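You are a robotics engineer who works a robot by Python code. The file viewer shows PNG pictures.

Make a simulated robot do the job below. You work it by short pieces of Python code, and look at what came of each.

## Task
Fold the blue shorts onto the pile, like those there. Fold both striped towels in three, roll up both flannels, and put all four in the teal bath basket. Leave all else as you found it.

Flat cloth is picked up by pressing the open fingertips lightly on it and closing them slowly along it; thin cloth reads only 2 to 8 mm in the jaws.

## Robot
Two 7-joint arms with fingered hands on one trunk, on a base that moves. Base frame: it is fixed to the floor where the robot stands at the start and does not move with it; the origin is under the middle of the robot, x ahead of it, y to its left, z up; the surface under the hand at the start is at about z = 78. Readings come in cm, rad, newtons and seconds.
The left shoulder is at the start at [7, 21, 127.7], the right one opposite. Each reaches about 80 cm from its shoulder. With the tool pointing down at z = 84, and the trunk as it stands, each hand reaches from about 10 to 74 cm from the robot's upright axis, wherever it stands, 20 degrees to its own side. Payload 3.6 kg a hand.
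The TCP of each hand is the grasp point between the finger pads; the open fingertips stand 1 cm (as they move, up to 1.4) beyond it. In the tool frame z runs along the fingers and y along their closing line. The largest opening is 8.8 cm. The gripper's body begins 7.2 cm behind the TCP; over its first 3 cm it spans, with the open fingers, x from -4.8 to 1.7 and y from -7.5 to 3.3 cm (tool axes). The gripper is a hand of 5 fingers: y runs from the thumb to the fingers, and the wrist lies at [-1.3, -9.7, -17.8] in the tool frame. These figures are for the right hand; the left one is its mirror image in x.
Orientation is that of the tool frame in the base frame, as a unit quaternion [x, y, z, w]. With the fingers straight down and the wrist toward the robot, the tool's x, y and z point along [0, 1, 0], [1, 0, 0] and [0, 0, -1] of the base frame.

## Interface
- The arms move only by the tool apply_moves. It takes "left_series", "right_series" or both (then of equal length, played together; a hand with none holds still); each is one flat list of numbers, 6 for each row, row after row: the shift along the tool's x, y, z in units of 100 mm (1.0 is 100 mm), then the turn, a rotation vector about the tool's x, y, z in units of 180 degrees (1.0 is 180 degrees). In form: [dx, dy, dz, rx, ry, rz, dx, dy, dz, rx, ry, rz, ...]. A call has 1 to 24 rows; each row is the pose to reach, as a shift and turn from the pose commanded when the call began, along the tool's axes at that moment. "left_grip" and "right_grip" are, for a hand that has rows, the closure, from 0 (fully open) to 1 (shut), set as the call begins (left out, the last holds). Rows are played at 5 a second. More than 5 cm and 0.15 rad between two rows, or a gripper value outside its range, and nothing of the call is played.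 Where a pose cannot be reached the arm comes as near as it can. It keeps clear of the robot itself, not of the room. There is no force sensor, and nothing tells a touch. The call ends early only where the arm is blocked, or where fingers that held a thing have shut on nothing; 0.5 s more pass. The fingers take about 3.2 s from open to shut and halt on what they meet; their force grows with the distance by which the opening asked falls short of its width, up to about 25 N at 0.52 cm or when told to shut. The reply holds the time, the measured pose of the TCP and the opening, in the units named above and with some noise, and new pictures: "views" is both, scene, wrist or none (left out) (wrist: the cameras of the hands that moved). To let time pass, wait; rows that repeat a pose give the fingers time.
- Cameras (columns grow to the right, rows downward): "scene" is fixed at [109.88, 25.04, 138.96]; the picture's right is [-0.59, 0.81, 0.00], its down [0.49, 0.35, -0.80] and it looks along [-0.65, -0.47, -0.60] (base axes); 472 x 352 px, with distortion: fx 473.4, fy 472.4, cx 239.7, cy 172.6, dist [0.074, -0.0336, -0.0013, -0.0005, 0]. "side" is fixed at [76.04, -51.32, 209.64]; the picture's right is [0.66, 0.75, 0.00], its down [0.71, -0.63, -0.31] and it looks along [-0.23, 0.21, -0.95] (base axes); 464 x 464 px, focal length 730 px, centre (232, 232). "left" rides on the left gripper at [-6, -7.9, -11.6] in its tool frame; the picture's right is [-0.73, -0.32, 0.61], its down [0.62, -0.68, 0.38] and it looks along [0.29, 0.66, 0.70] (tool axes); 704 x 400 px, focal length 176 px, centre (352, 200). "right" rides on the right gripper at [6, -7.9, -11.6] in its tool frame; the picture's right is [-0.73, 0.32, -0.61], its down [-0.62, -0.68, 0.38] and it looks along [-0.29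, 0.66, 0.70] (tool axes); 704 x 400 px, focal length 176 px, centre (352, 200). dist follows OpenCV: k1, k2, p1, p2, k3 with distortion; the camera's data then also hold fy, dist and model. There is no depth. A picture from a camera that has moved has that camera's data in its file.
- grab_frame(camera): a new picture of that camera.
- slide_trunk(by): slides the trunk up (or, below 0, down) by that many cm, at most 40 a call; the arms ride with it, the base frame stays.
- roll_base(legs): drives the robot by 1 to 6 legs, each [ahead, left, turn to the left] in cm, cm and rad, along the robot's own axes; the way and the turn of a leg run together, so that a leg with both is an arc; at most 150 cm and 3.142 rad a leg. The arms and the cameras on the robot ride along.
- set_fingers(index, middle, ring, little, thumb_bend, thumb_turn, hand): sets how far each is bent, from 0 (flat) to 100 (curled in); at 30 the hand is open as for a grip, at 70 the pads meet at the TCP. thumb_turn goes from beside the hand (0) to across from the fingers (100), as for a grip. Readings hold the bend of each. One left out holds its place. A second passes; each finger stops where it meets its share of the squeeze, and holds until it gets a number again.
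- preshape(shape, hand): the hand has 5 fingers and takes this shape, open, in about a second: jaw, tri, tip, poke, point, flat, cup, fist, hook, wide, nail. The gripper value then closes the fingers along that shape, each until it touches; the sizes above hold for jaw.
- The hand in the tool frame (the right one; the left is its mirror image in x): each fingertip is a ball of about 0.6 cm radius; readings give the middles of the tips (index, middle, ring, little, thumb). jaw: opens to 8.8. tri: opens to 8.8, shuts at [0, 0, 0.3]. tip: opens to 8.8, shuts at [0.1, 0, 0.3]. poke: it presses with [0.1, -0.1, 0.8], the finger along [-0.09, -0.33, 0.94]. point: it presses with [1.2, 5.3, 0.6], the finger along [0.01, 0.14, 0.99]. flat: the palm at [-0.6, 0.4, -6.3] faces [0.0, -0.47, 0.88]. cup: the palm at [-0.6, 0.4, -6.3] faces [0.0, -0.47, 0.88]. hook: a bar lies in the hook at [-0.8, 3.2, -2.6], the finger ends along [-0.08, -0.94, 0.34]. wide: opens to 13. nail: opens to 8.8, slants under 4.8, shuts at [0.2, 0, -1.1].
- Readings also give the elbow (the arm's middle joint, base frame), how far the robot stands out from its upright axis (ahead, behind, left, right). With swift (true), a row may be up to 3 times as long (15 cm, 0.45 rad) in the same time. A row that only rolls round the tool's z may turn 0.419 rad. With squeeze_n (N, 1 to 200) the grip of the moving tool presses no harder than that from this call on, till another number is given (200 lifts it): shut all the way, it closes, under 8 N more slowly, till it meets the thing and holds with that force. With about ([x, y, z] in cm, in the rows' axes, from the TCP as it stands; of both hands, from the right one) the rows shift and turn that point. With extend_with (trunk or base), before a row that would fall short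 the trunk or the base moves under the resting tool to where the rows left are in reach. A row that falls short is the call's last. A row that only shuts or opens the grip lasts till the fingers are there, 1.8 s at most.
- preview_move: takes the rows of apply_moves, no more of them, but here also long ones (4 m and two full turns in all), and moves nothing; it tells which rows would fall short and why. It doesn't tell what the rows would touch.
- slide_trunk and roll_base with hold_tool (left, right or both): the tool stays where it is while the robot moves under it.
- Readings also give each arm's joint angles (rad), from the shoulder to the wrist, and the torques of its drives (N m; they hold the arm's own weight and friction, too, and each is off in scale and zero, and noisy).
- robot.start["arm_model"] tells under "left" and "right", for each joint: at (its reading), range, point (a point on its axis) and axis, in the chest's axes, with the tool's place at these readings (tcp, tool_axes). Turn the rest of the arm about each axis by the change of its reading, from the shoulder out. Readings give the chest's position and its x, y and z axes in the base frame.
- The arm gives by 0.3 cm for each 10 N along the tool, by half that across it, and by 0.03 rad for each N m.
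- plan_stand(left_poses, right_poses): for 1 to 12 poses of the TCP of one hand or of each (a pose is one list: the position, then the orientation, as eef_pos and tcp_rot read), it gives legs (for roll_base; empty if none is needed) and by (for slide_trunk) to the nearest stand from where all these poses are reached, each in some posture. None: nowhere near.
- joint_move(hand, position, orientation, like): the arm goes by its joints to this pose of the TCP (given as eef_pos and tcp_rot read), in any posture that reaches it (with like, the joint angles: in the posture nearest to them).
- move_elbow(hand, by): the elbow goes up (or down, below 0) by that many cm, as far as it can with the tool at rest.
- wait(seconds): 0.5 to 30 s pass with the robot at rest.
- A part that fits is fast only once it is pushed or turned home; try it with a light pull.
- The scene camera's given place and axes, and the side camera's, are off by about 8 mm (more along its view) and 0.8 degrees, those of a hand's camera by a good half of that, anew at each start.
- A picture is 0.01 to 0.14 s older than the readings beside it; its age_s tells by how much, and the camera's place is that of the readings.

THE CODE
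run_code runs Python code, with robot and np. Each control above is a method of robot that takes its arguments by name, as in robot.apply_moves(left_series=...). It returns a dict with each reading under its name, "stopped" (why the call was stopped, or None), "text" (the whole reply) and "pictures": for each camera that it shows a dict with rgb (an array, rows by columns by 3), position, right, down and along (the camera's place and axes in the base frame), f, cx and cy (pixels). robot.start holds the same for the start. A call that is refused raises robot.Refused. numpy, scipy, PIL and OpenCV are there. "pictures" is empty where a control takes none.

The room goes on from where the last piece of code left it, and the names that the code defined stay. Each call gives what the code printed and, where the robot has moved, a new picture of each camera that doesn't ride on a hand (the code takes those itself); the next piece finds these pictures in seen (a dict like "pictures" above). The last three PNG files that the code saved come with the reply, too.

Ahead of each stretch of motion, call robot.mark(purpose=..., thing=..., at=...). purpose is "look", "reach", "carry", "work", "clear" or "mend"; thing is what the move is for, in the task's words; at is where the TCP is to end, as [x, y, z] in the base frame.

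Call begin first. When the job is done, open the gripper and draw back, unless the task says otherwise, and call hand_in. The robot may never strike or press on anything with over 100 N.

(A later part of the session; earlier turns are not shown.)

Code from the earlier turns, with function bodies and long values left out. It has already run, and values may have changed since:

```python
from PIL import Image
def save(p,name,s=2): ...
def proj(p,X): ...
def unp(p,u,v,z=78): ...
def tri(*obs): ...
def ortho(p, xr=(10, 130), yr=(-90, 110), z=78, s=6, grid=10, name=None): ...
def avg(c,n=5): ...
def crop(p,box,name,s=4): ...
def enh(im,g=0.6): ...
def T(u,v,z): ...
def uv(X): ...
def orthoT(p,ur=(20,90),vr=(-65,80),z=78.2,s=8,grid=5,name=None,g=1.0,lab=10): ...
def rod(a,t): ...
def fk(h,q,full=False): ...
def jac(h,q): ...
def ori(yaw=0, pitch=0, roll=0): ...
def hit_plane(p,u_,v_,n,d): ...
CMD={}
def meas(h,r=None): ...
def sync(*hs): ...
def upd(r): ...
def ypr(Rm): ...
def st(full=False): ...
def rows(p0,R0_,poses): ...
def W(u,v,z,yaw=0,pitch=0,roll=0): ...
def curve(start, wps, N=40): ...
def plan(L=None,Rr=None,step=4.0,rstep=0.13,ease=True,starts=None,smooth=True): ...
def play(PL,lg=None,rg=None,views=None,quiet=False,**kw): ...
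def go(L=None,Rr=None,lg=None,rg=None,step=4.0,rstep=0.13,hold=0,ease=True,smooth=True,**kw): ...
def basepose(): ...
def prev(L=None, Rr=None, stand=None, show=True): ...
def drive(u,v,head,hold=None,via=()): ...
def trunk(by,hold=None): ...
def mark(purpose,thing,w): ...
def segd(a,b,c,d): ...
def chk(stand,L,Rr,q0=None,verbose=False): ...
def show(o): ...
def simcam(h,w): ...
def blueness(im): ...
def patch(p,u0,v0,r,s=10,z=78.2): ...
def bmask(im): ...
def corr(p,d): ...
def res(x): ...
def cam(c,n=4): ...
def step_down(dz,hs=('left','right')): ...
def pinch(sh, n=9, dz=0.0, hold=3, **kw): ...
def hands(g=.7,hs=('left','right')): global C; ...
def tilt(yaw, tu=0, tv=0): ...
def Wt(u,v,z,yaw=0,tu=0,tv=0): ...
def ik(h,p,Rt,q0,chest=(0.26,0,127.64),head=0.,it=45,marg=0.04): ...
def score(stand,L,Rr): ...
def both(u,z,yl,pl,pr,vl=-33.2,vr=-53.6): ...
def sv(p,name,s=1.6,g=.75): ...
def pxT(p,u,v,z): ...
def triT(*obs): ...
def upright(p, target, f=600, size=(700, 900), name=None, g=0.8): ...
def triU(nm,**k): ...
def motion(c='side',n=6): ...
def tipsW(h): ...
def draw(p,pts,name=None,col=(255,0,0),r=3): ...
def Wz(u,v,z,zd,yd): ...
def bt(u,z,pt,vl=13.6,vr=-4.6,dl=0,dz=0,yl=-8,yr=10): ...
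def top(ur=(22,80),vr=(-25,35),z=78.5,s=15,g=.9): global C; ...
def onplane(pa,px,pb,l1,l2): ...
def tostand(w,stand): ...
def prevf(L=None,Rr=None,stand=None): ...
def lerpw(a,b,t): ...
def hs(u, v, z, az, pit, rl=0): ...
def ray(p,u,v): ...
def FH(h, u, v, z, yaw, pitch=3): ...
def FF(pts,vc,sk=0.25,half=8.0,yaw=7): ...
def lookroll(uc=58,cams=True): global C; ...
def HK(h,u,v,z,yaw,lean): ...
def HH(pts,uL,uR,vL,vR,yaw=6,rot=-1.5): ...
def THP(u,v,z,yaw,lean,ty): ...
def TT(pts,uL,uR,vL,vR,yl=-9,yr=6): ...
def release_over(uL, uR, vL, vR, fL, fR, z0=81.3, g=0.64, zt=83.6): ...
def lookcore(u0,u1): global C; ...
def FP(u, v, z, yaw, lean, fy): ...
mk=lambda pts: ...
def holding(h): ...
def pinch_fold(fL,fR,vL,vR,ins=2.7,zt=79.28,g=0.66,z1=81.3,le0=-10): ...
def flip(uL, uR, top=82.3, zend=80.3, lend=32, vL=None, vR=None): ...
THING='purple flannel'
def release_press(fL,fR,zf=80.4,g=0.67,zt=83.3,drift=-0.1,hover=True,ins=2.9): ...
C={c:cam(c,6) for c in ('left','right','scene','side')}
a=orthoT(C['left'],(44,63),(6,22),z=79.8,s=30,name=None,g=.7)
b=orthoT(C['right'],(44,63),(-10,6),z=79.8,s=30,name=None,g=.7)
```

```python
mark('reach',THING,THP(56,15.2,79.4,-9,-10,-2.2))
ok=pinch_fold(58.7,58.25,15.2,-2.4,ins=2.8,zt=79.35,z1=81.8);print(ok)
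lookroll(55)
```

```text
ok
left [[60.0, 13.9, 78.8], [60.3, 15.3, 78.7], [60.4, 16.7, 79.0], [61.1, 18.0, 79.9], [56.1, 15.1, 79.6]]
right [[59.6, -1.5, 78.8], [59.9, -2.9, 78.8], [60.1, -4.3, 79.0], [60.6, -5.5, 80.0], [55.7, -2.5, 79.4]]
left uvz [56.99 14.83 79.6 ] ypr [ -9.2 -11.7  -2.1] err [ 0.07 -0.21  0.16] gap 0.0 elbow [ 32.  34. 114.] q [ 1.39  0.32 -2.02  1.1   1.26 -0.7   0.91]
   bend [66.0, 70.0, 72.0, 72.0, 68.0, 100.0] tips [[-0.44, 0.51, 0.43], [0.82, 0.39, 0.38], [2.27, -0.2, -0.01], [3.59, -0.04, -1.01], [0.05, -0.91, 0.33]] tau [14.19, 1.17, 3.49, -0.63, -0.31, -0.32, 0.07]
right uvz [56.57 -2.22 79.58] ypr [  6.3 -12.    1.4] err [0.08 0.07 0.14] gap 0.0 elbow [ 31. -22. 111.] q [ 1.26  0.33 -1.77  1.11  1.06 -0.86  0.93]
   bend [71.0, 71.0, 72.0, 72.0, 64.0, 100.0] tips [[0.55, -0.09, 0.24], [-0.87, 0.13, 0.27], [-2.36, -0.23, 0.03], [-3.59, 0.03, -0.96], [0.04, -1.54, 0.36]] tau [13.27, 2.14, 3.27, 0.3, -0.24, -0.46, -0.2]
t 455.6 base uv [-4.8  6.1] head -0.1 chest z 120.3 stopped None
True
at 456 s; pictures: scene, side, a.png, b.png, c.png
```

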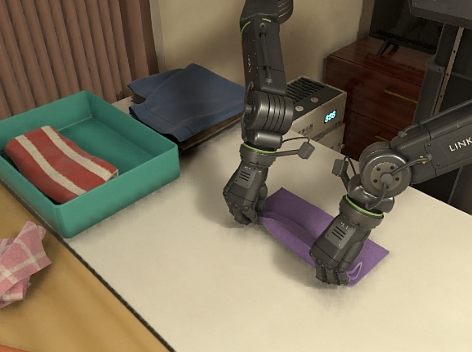

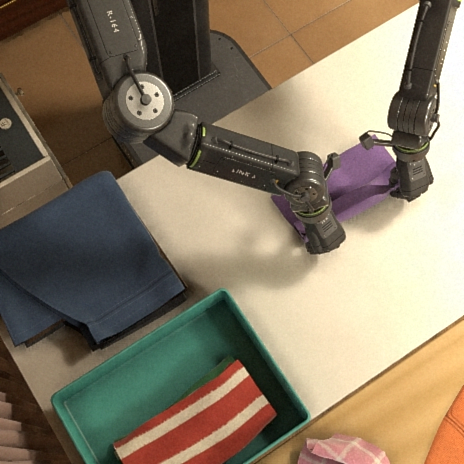

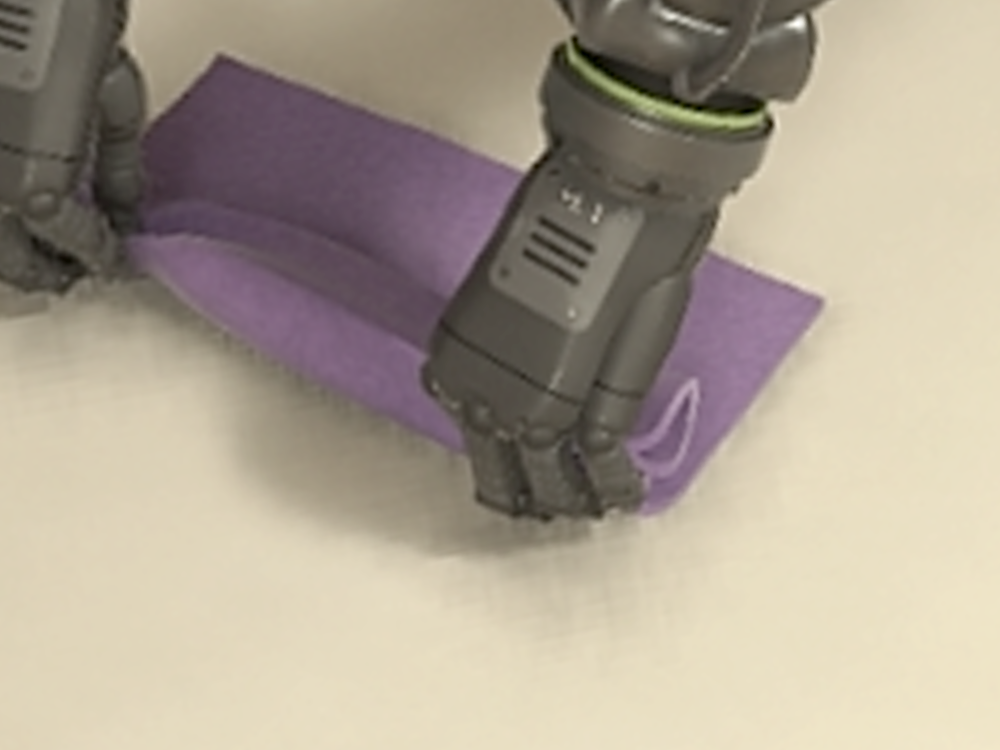

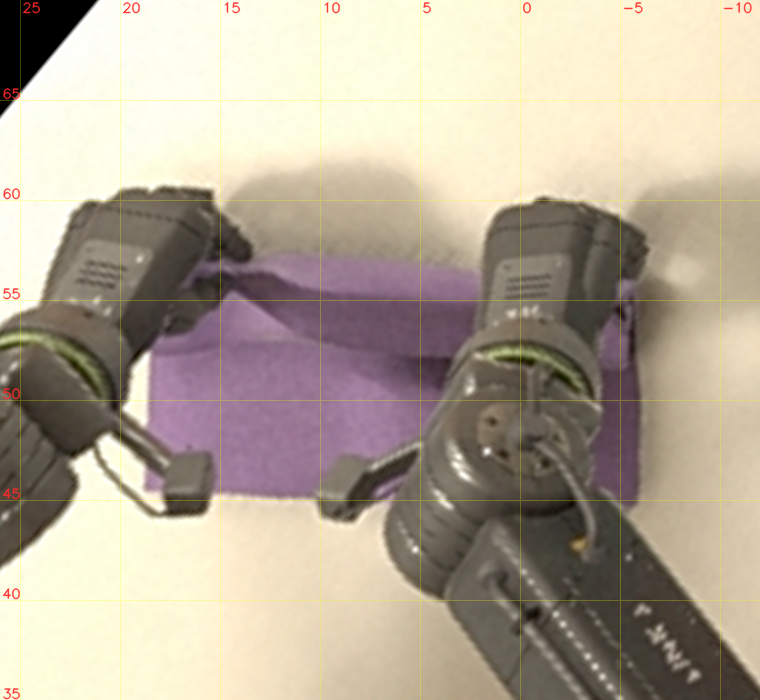

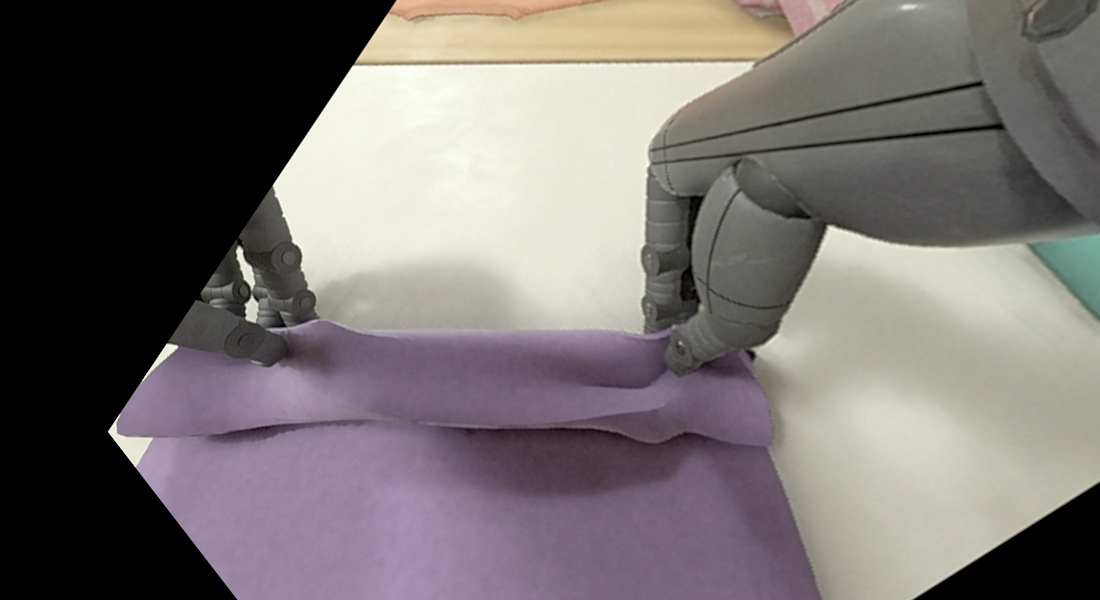

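```python
flip(48.9,48.5,top=82.9,zend=80.5,vL=15.1,vR=-2.3)
lookroll(50)
```

```text
ok
left uvz [48.86 14.99 80.56] ypr [-10.4  31.6   5.4] err [-0.04 -0.11  0.06] gap 0.0 elbow [ 27.  41. 108.] q [ 1.16  0.56 -2.08  1.77 -0.36 -1.23  1.99]
   bend [65.0, 69.0, 72.0, 72.0, 69.0, 100.0] tips [[-0.47, 0.61, 0.52], [0.91, 0.55, 0.57], [2.27, -0.2, -0.01], [3.59, -0.04, -1.01], [0.01, -0.81, 0.18]] tau [10.93, 1.28, 4.12, 0.58, -0.28, -0.72, 0.06]
right uvz [48.51 -2.31 80.62] ypr [ 7.2 32.  -3.8] err [ 0.01 -0.01  0.12] gap 0.0 elbow [ 25. -29. 105.] q [ 1.    0.58 -1.88  1.77 -0.4  -1.23  1.88]
   bend [69.0, 71.0, 72.0, 72.0, 68.0, 100.0] tips [[0.58, 0.26, 0.38], [-1.0, 0.17, 0.61], [-2.36, -0.23, 0.03], [-3.59, 0.03, -0.96], [0.08, -1.03, 0.35]] tau [8.31, 2.7, 2.67, 2.05, 0.15, -0.61, -0.22]
t 458.6 base uv [-4.8  6.1] head 0.0 chest z 120.38 stopped None
at 459 s; pictures: scene, side, a.png, b.png, c.png
```

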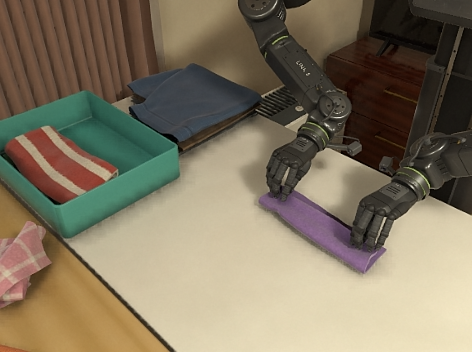

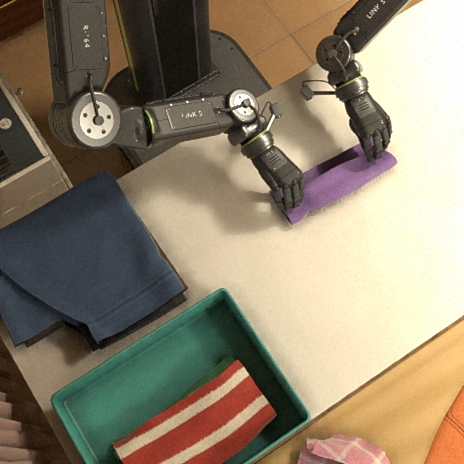

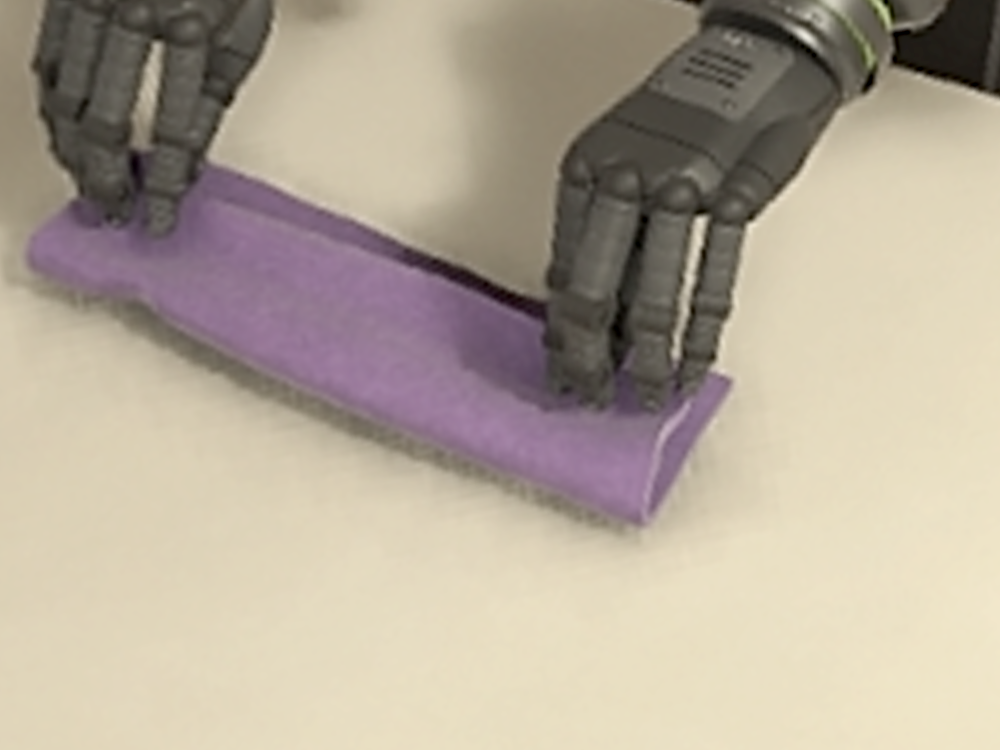

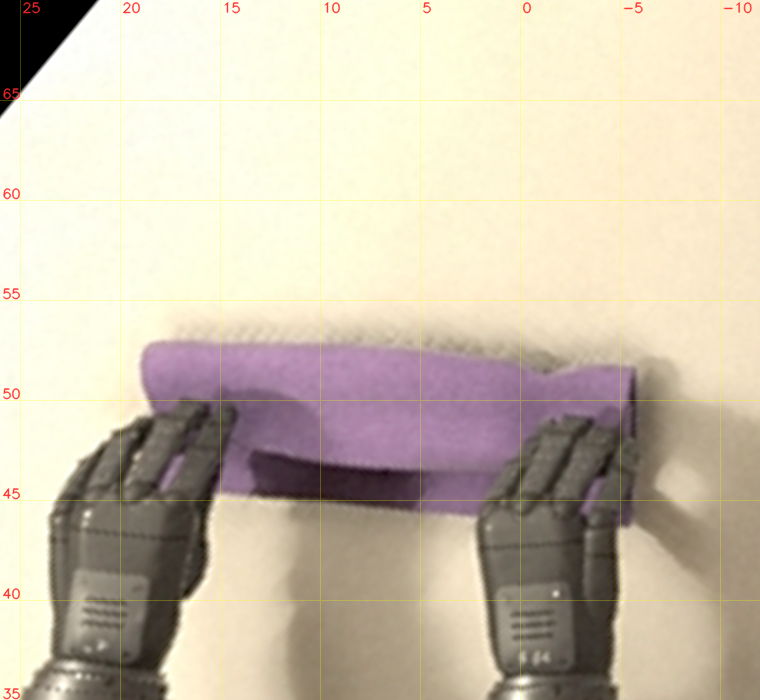

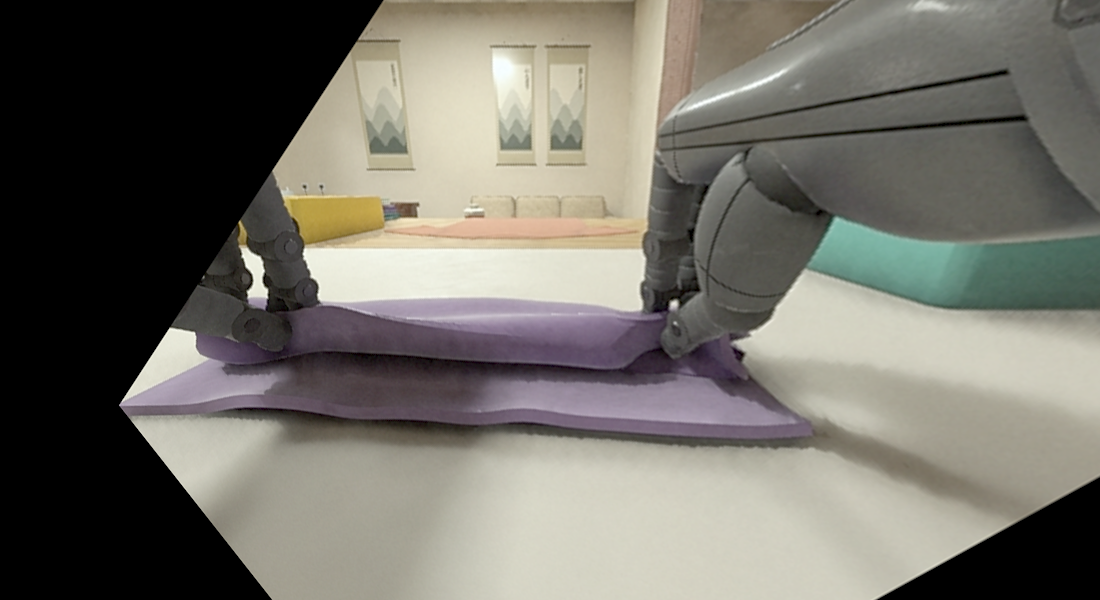

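```python
release_press(52.8,51.8,zf=80.65,zt=83.8,drift=-0.03)
lookroll(50)
```

```text
ok
left uvz [52.09 14.62 83.98] ypr [-9.  -4.8 -0.9] err [-0.   -0.13  0.07] gap 2.96 elbow [ 31.  39. 117.] q [ 1.5   0.49 -2.04  1.59  0.85 -0.82  1.37]
right uvz [51.14 -2.12 83.91] ypr [ 6.  -5.   0.7] err [ 0.03 -0.05  0.  ] gap 2.95 elbow [ 29. -28. 113.] q [ 1.31  0.53 -1.78  1.62  0.75 -1.01  1.3 ]
t 462.0 base uv [-4.8  6.1] head -0.1 chest z 120.3 stopped None
at 462 s; pictures: scene, side, a.png, b.png, c.png
```

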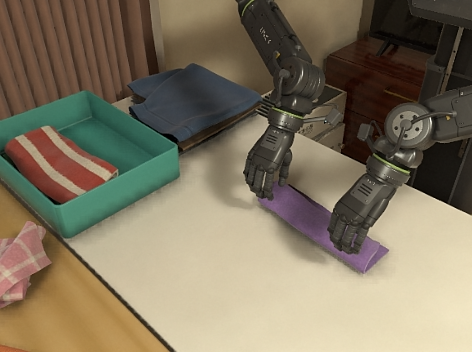

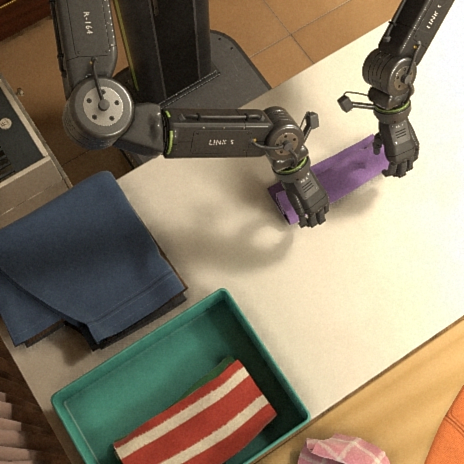

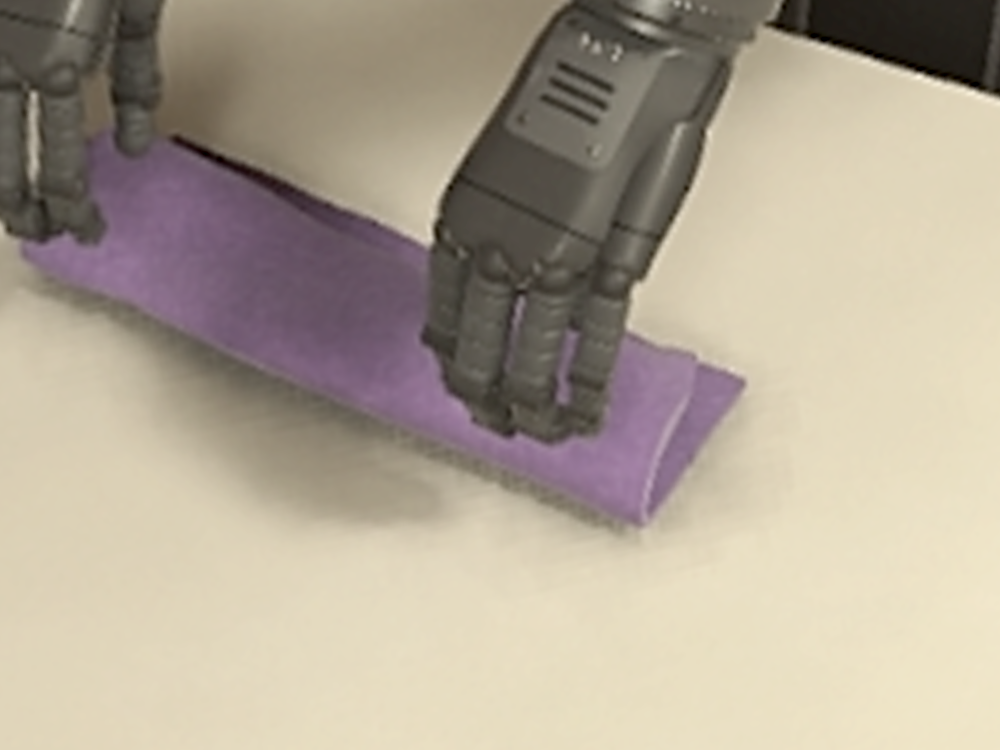

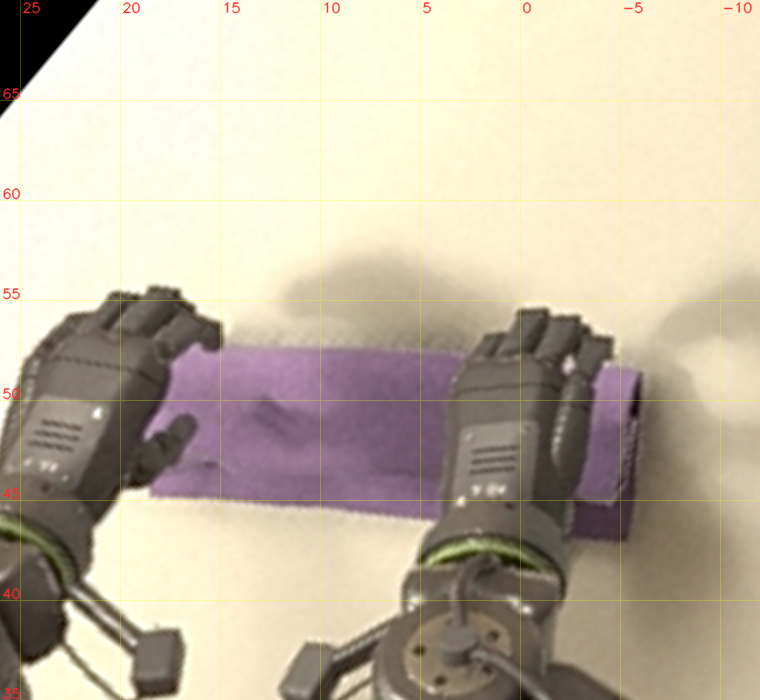

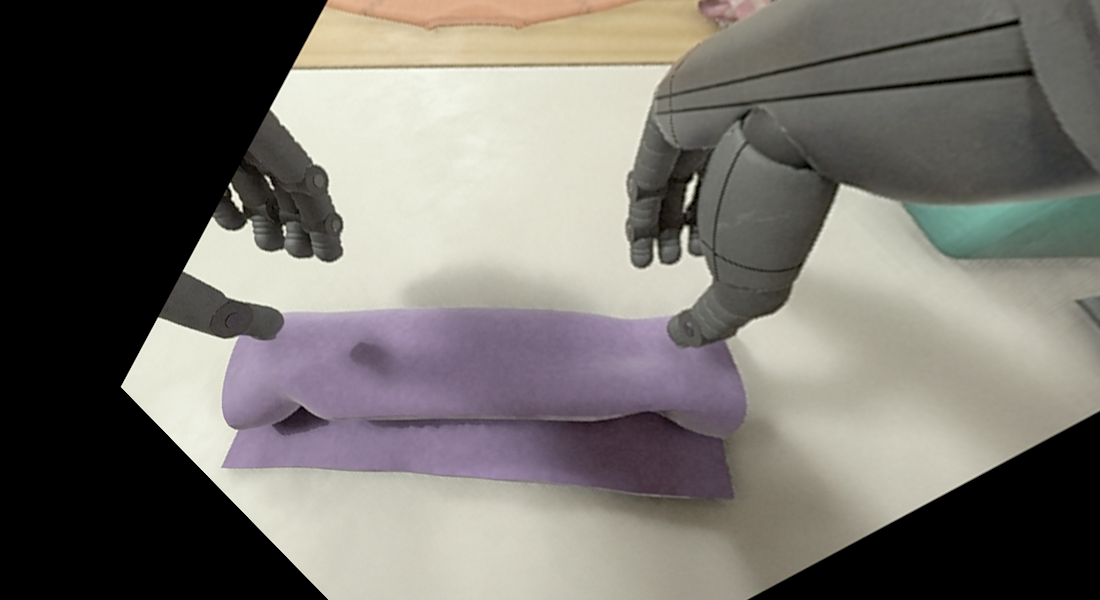

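```python
C={c:cam(c,10) for c in ('left','right','scene','side')}
a=orthoT(C['left'],(41,57),(6,22),z=79.8,s=30,name=None,g=.7);b=orthoT(C['right'],(41,57),(-10,6),z=79.8,s=30,name=None,g=.7)
Image.fromarray(np.hstack([a,b])).save('a.png')
upright(C['scene'],T(49,18,79.5),f=7000,size=(900,700),name='b.png',g=.7)
orthoT(C['side'],(41,55),(-10,0),z=79.3,s=60,name='c.png',g=.55,grid=1);
```

```text
at 462 s; pictures: a.png, b.png, c.png
```

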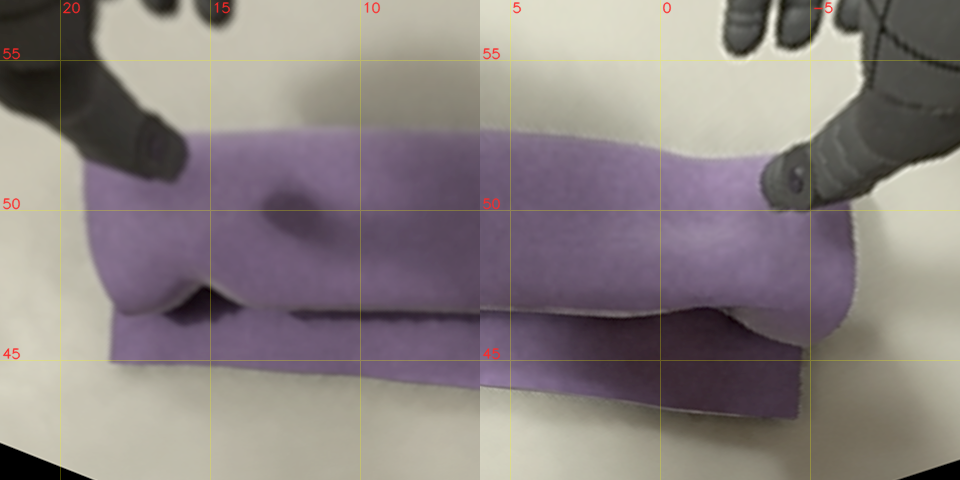

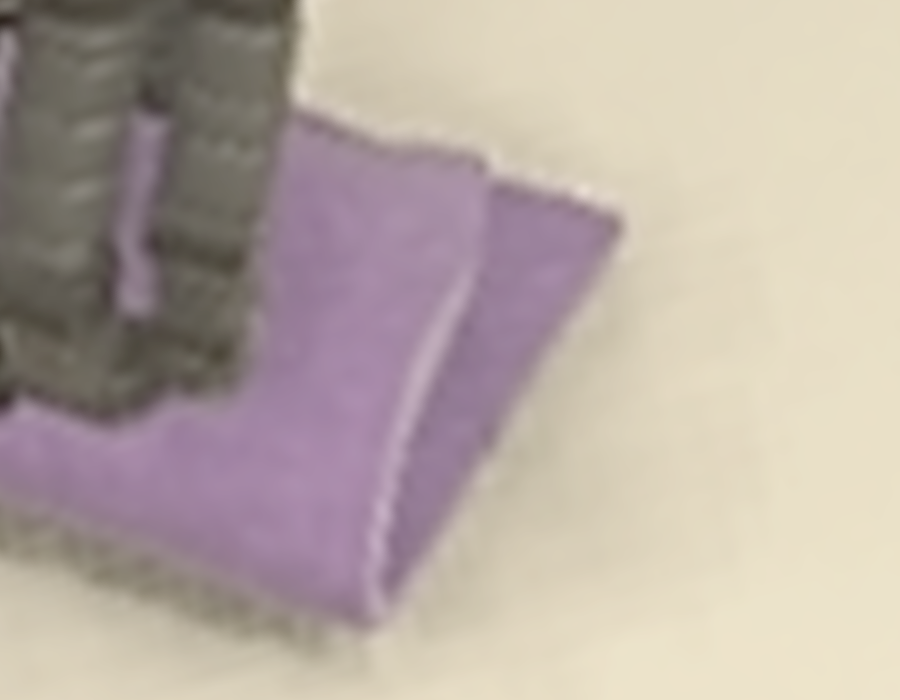

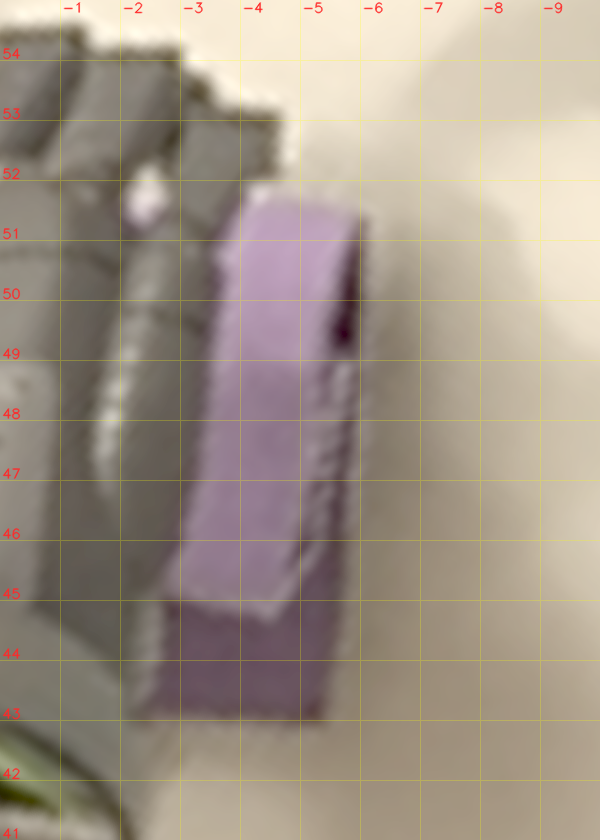

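```python
aL,aR=46.7,46.1;vL,vR=15.2,-2.3
pts=[(0.2,83.6,15,-1.95),(-1.7,81.6,33,-1.95),(-1.3,79.5,40,-1.95),(-0.4,79.3,40,-1.95),(0.7,79.3,40,-1.95)]
L,Rr=TT(pts,aL,aR,vL,vR)
t=prevf(L,Rr);print(t)
if t=='ok':
    mark('reach',THING,L[-1])
    go(L,Rr,lg=0.72,rg=0.72,step=1.2,quiet=True)
    for h in('left','right'):print(h,[uv(x).round(1).tolist() for x in tipsW(h)])
    play({h:[CMD[h]]*6 for h in('left','right')},1.0,1.0,quiet=True)
    st(True)
    lookroll(50)
```

```text
ok
left [[50.2, 13.9, 81.7], [50.3, 15.4, 81.8], [50.4, 16.7, 82.2], [49.9, 18.0, 83.2], [47.4, 15.0, 79.4]]
right [[49.6, -1.5, 81.7], [49.7, -2.8, 81.8], [49.7, -4.3, 82.1], [49.3, -5.4, 83.0], [46.8, -2.3, 79.3]]
left uvz [48.64 14.76 80.81] ypr [-11.6  39.4   7.4] err [-0.05 -0.14  0.04] gap 0.0 elbow [ 25.  42. 104.] q [ 0.99  0.58 -1.94  1.74 -0.59 -1.27  1.94]
   bend [66.0, 68.0, 72.0, 72.0, 70.0, 100.0] tips [[-0.62, 0.59, 0.45], [1.12, 0.58, 0.53], [2.39, -0.12, -0.02], [3.6, -0.03, -1.04], [-0.04, -0.84, 0.39]] tau [10.94, 0.75, 4.95, 2.12, -0.64, -0.39, 0.14]
right uvz [48.07 -2.14 80.78] ypr [ 7.7 39.9 -5. ] err [-0.02 -0.04  0.  ] gap 0.0 elbow [ 23. -29. 102.] q [ 0.86  0.58 -1.78  1.74 -0.64 -1.26  1.88]
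   bend [66.0, 70.0, 72.0, 72.0, 69.0, 100.0] tips [[0.38, 0.63, 0.36], [-0.59, 0.52, 0.48], [-2.34, -0.11, 0.14], [-3.58, 0.01, -0.97], [0.11, -1.01, 0.28]] tau [10.21, 1.68, 4.44, 3.17, -0.64, -0.41, -0.1]
t 467.2 base uv [-4.8  6.1] head -0.1 chest z 120.29 stopped None
at 467 s; pictures: scene, side, a.png, b.png, c.png
```

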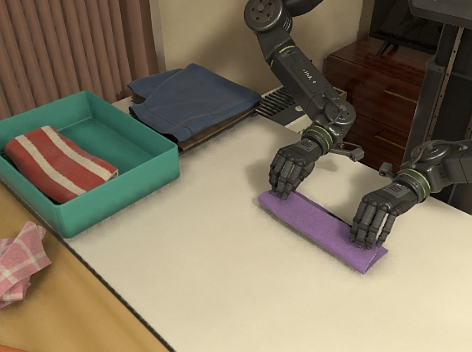

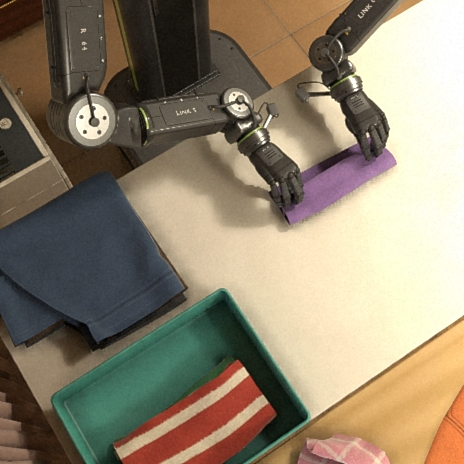

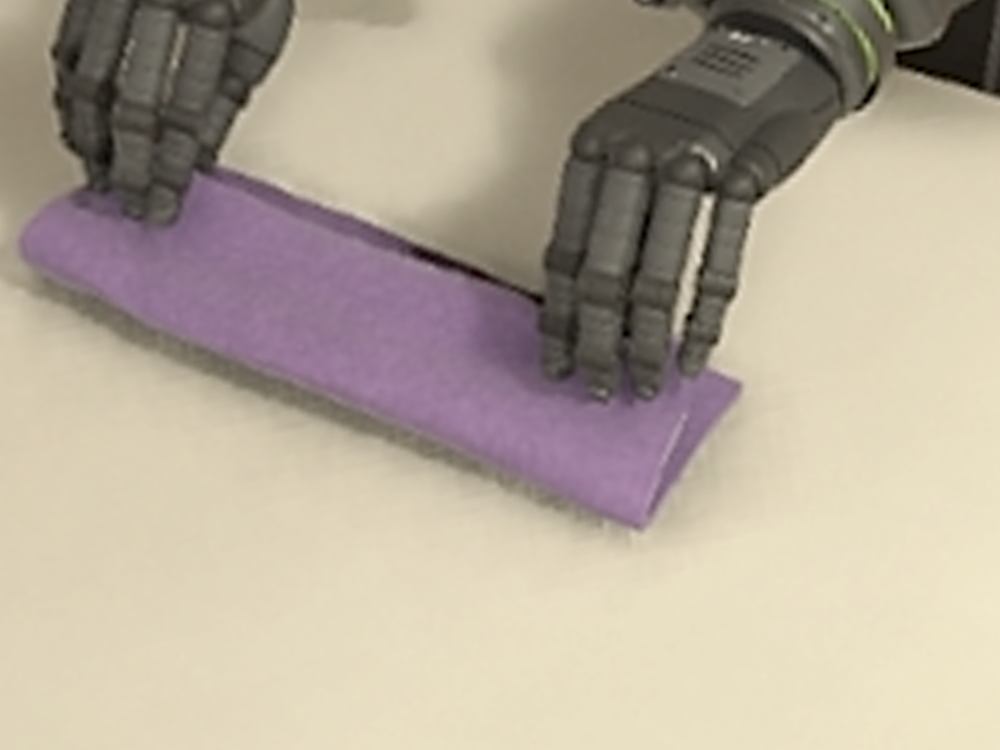

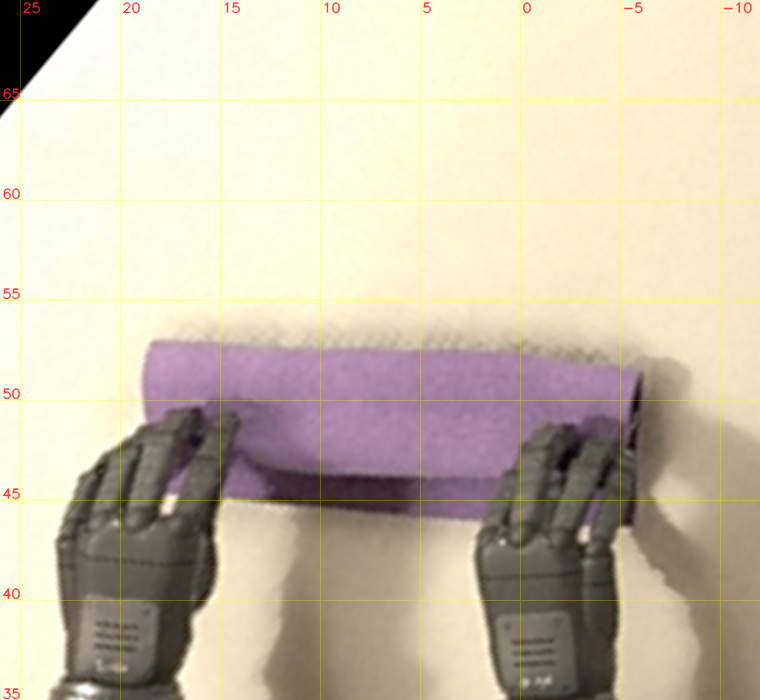

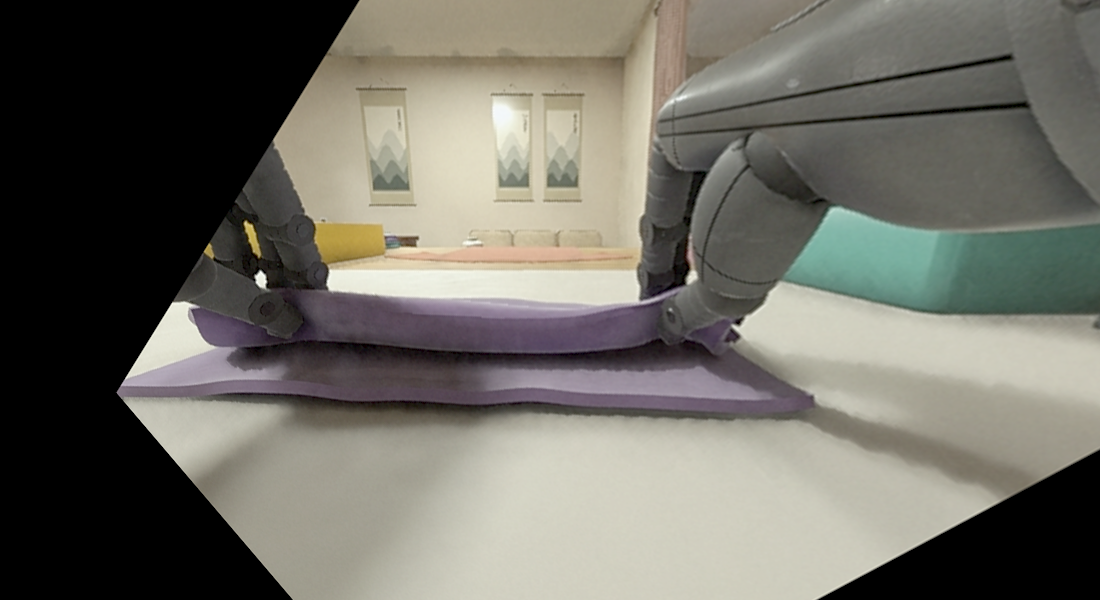

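```python
pts=[(50.0,82.4,37),(52.4,83.0,34),(53.4,82.2,34),(52.7,81.2,35),(51.6,80.65,35)]
Lw=[Wt(u,14.95,z,-9,le) for u,z,le in pts];Rw=[Wt(u-0.6,-2.15,z,6,le) for u,z,le in pts]
t=prevf(Lw,Rw);print(t)
if t=='ok':
    mark('work',THING,Lw[-1])
    go(Lw,Rw,step=0.9,rstep=0.08,quiet=True);st(True)
    lookroll(52)
```

```text
ok
left uvz [51.61 14.85 80.71] ypr [-10.9  34.5   6.1] err [ 0.01 -0.1   0.06] gap 0.0 elbow [ 25.  41. 105.] q [ 0.99  0.58 -1.83  1.67 -0.46 -1.12  1.86]
   bend [66.0, 69.0, 72.0, 72.0, 70.0, 100.0] tips [[-0.62, 0.59, 0.45], [1.12, 0.58, 0.53], [2.39, -0.12, -0.02], [3.6, -0.03, -1.04], [-0.04, -0.84, 0.39]] tau [9.96, 1.6, 4.4, 1.88, -0.24, -0.32, 0.08]
right uvz [51.04 -2.19 80.64] ypr [ 7.1 34.6 -4. ] err [ 0.04 -0.04 -0.01] gap 0.0 elbow [ 23. -29. 102.] q [ 0.85  0.57 -1.66  1.67 -0.5  -1.12  1.77]
   bend [66.0, 70.0, 72.0, 72.0, 69.0, 100.0] tips [[0.38, 0.63, 0.36], [-0.57, 0.34, 0.4], [-2.34, -0.11, 0.14], [-3.58, 0.01, -0.97], [0.11, -1.01, 0.28]] tau [9.83, 1.98, 4.24, 3.04, -0.39, -0.49, -0.16]
t 470.0 base uv [-4.8  6.1] head 0.0 chest z 120.32 stopped None
at 470 s; pictures: scene, side, a.png, b.png, c.png
```

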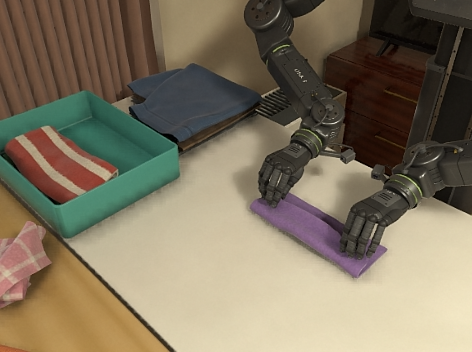

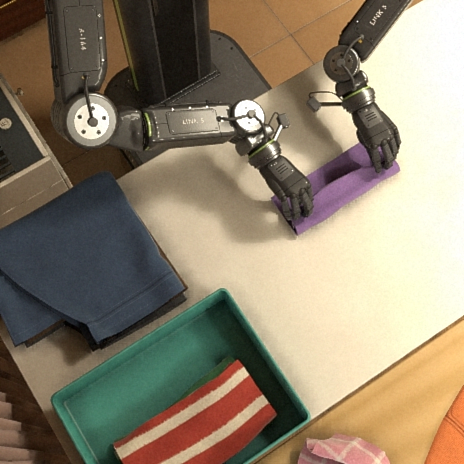

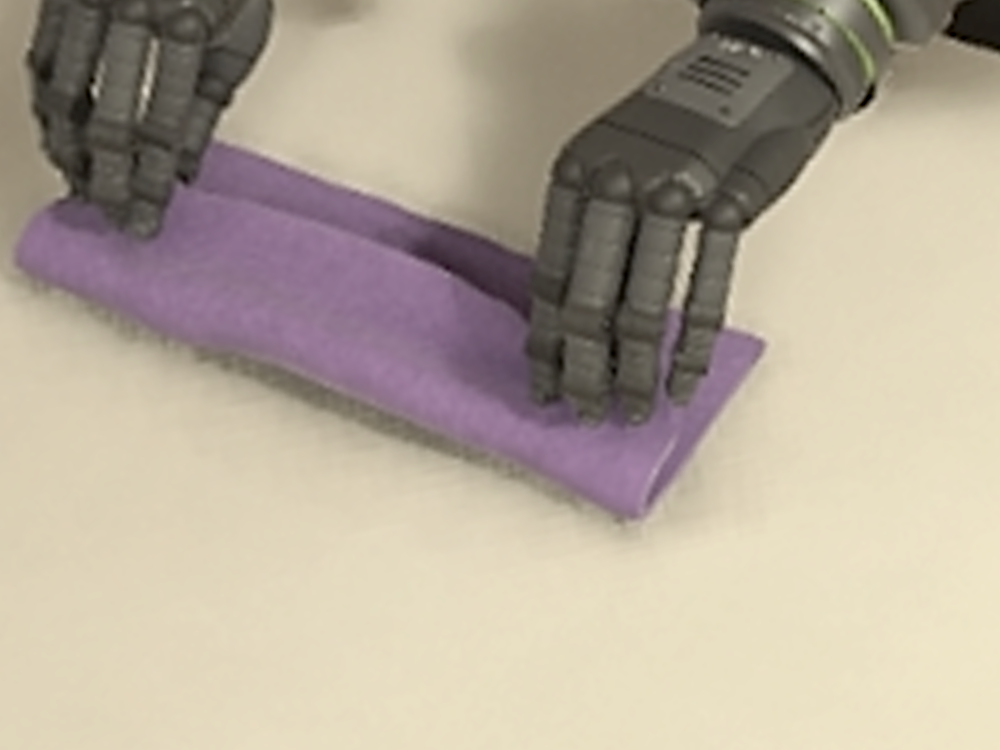

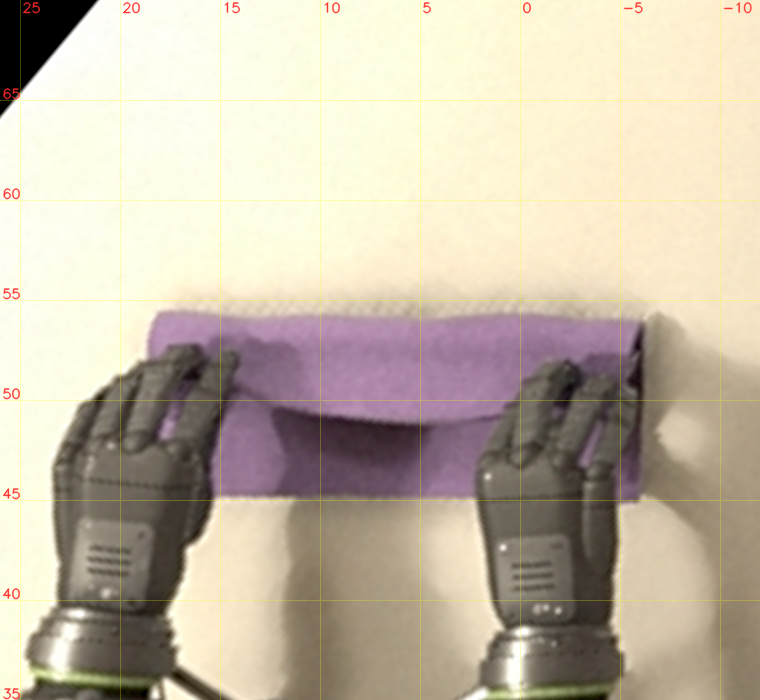

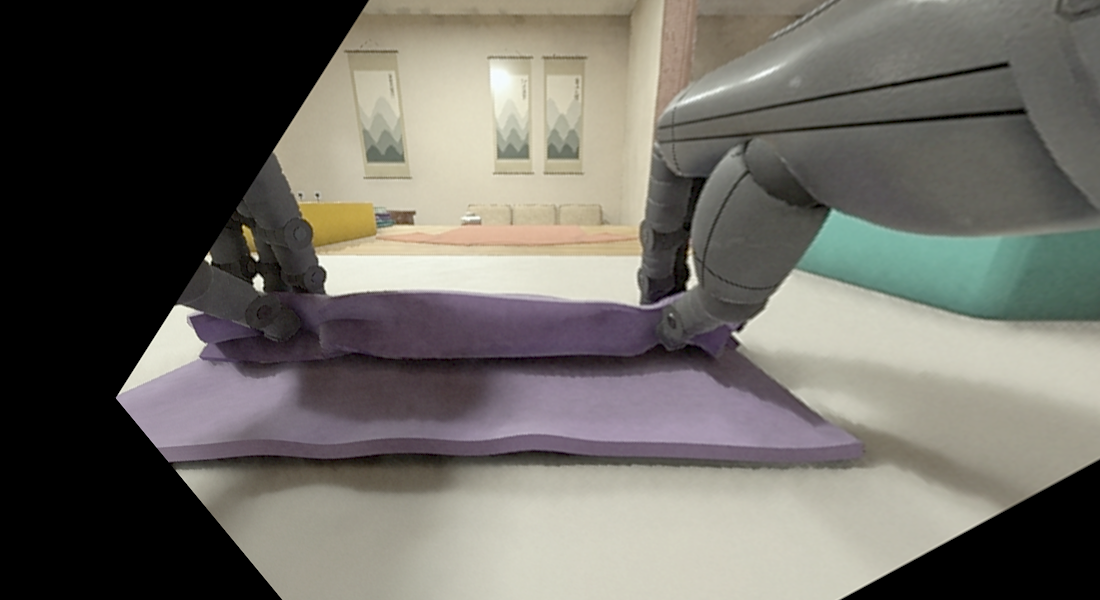

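```python
C={c:cam(c,6) for c in ('left','right','scene','side')}
upright(C['left'],T(51,12,80),f=520,size=(1100,500),name='a.png',g=.6)
upright(C['right'],T(51,0,80),f=520,size=(1100,500),name='b.png',g=.6)
orthoT(C['side'],(43,57),(-10,0),z=79.3,s=60,name='c.png',g=.55,grid=1);
```

```text
at 470 s; pictures: a.png, b.png, c.png
```

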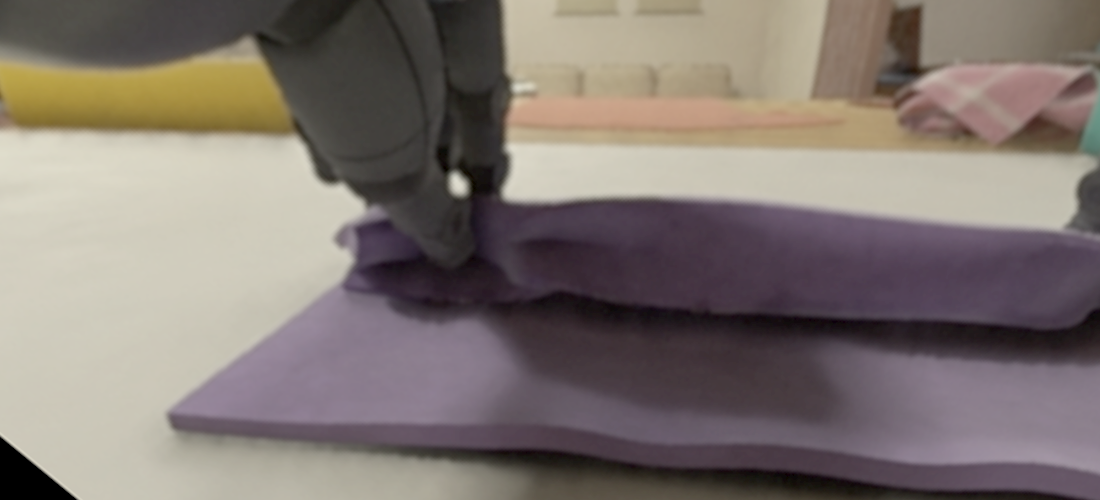

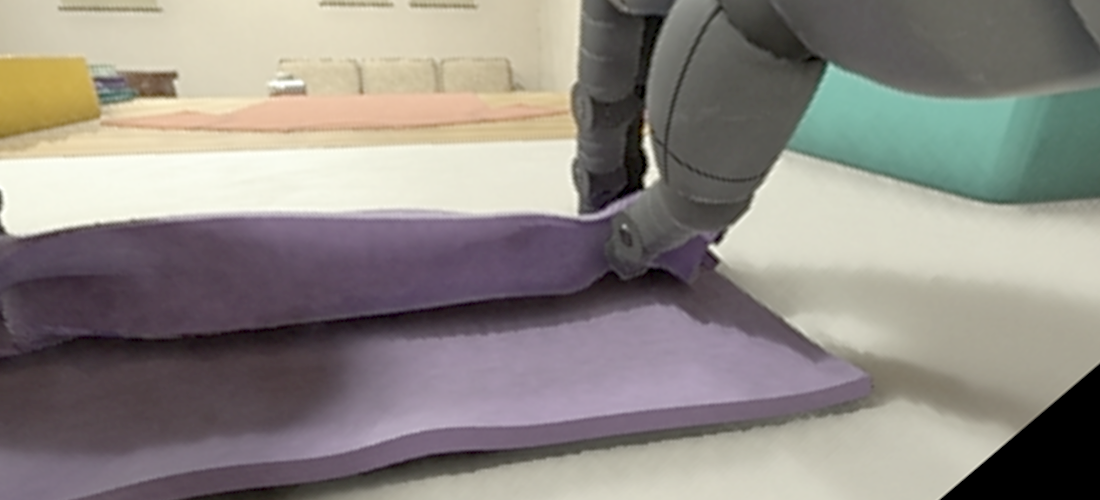

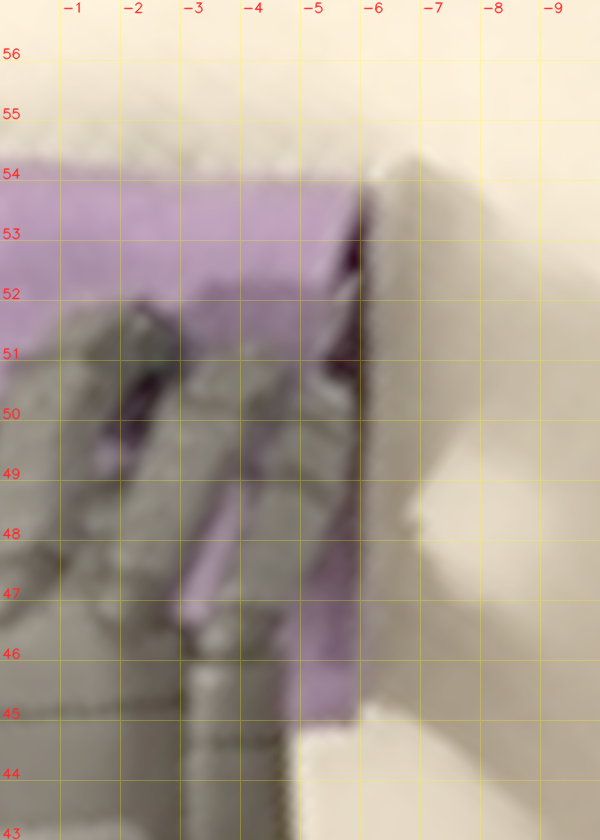

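```python
release_press(54.3,54.1,zf=80.75,zt=83.8,drift=-0.08)
lookroll(51)
```

```text
ok
left uvz [53.62 14.55 83.94] ypr [-9.  -4.8 -1. ] err [ 0.03 -0.05  0.03] gap 2.73 elbow [ 30.  40. 113.] q [ 1.33  0.52 -1.8   1.51  0.83 -0.92  1.18]
right uvz [53.41 -1.93 83.9 ] ypr [ 6.2 -5.1  0.7] err [ 0.   -0.01 -0.01] gap 2.87 elbow [ 28. -27. 110.] q [ 1.18  0.5  -1.58  1.51  0.73 -1.06  1.12]
t 473.3 base uv [-4.8  6.1] head -0.1 chest z 120.31 stopped None
at 473 s; pictures: scene, side, a.png, b.png, c.png
```

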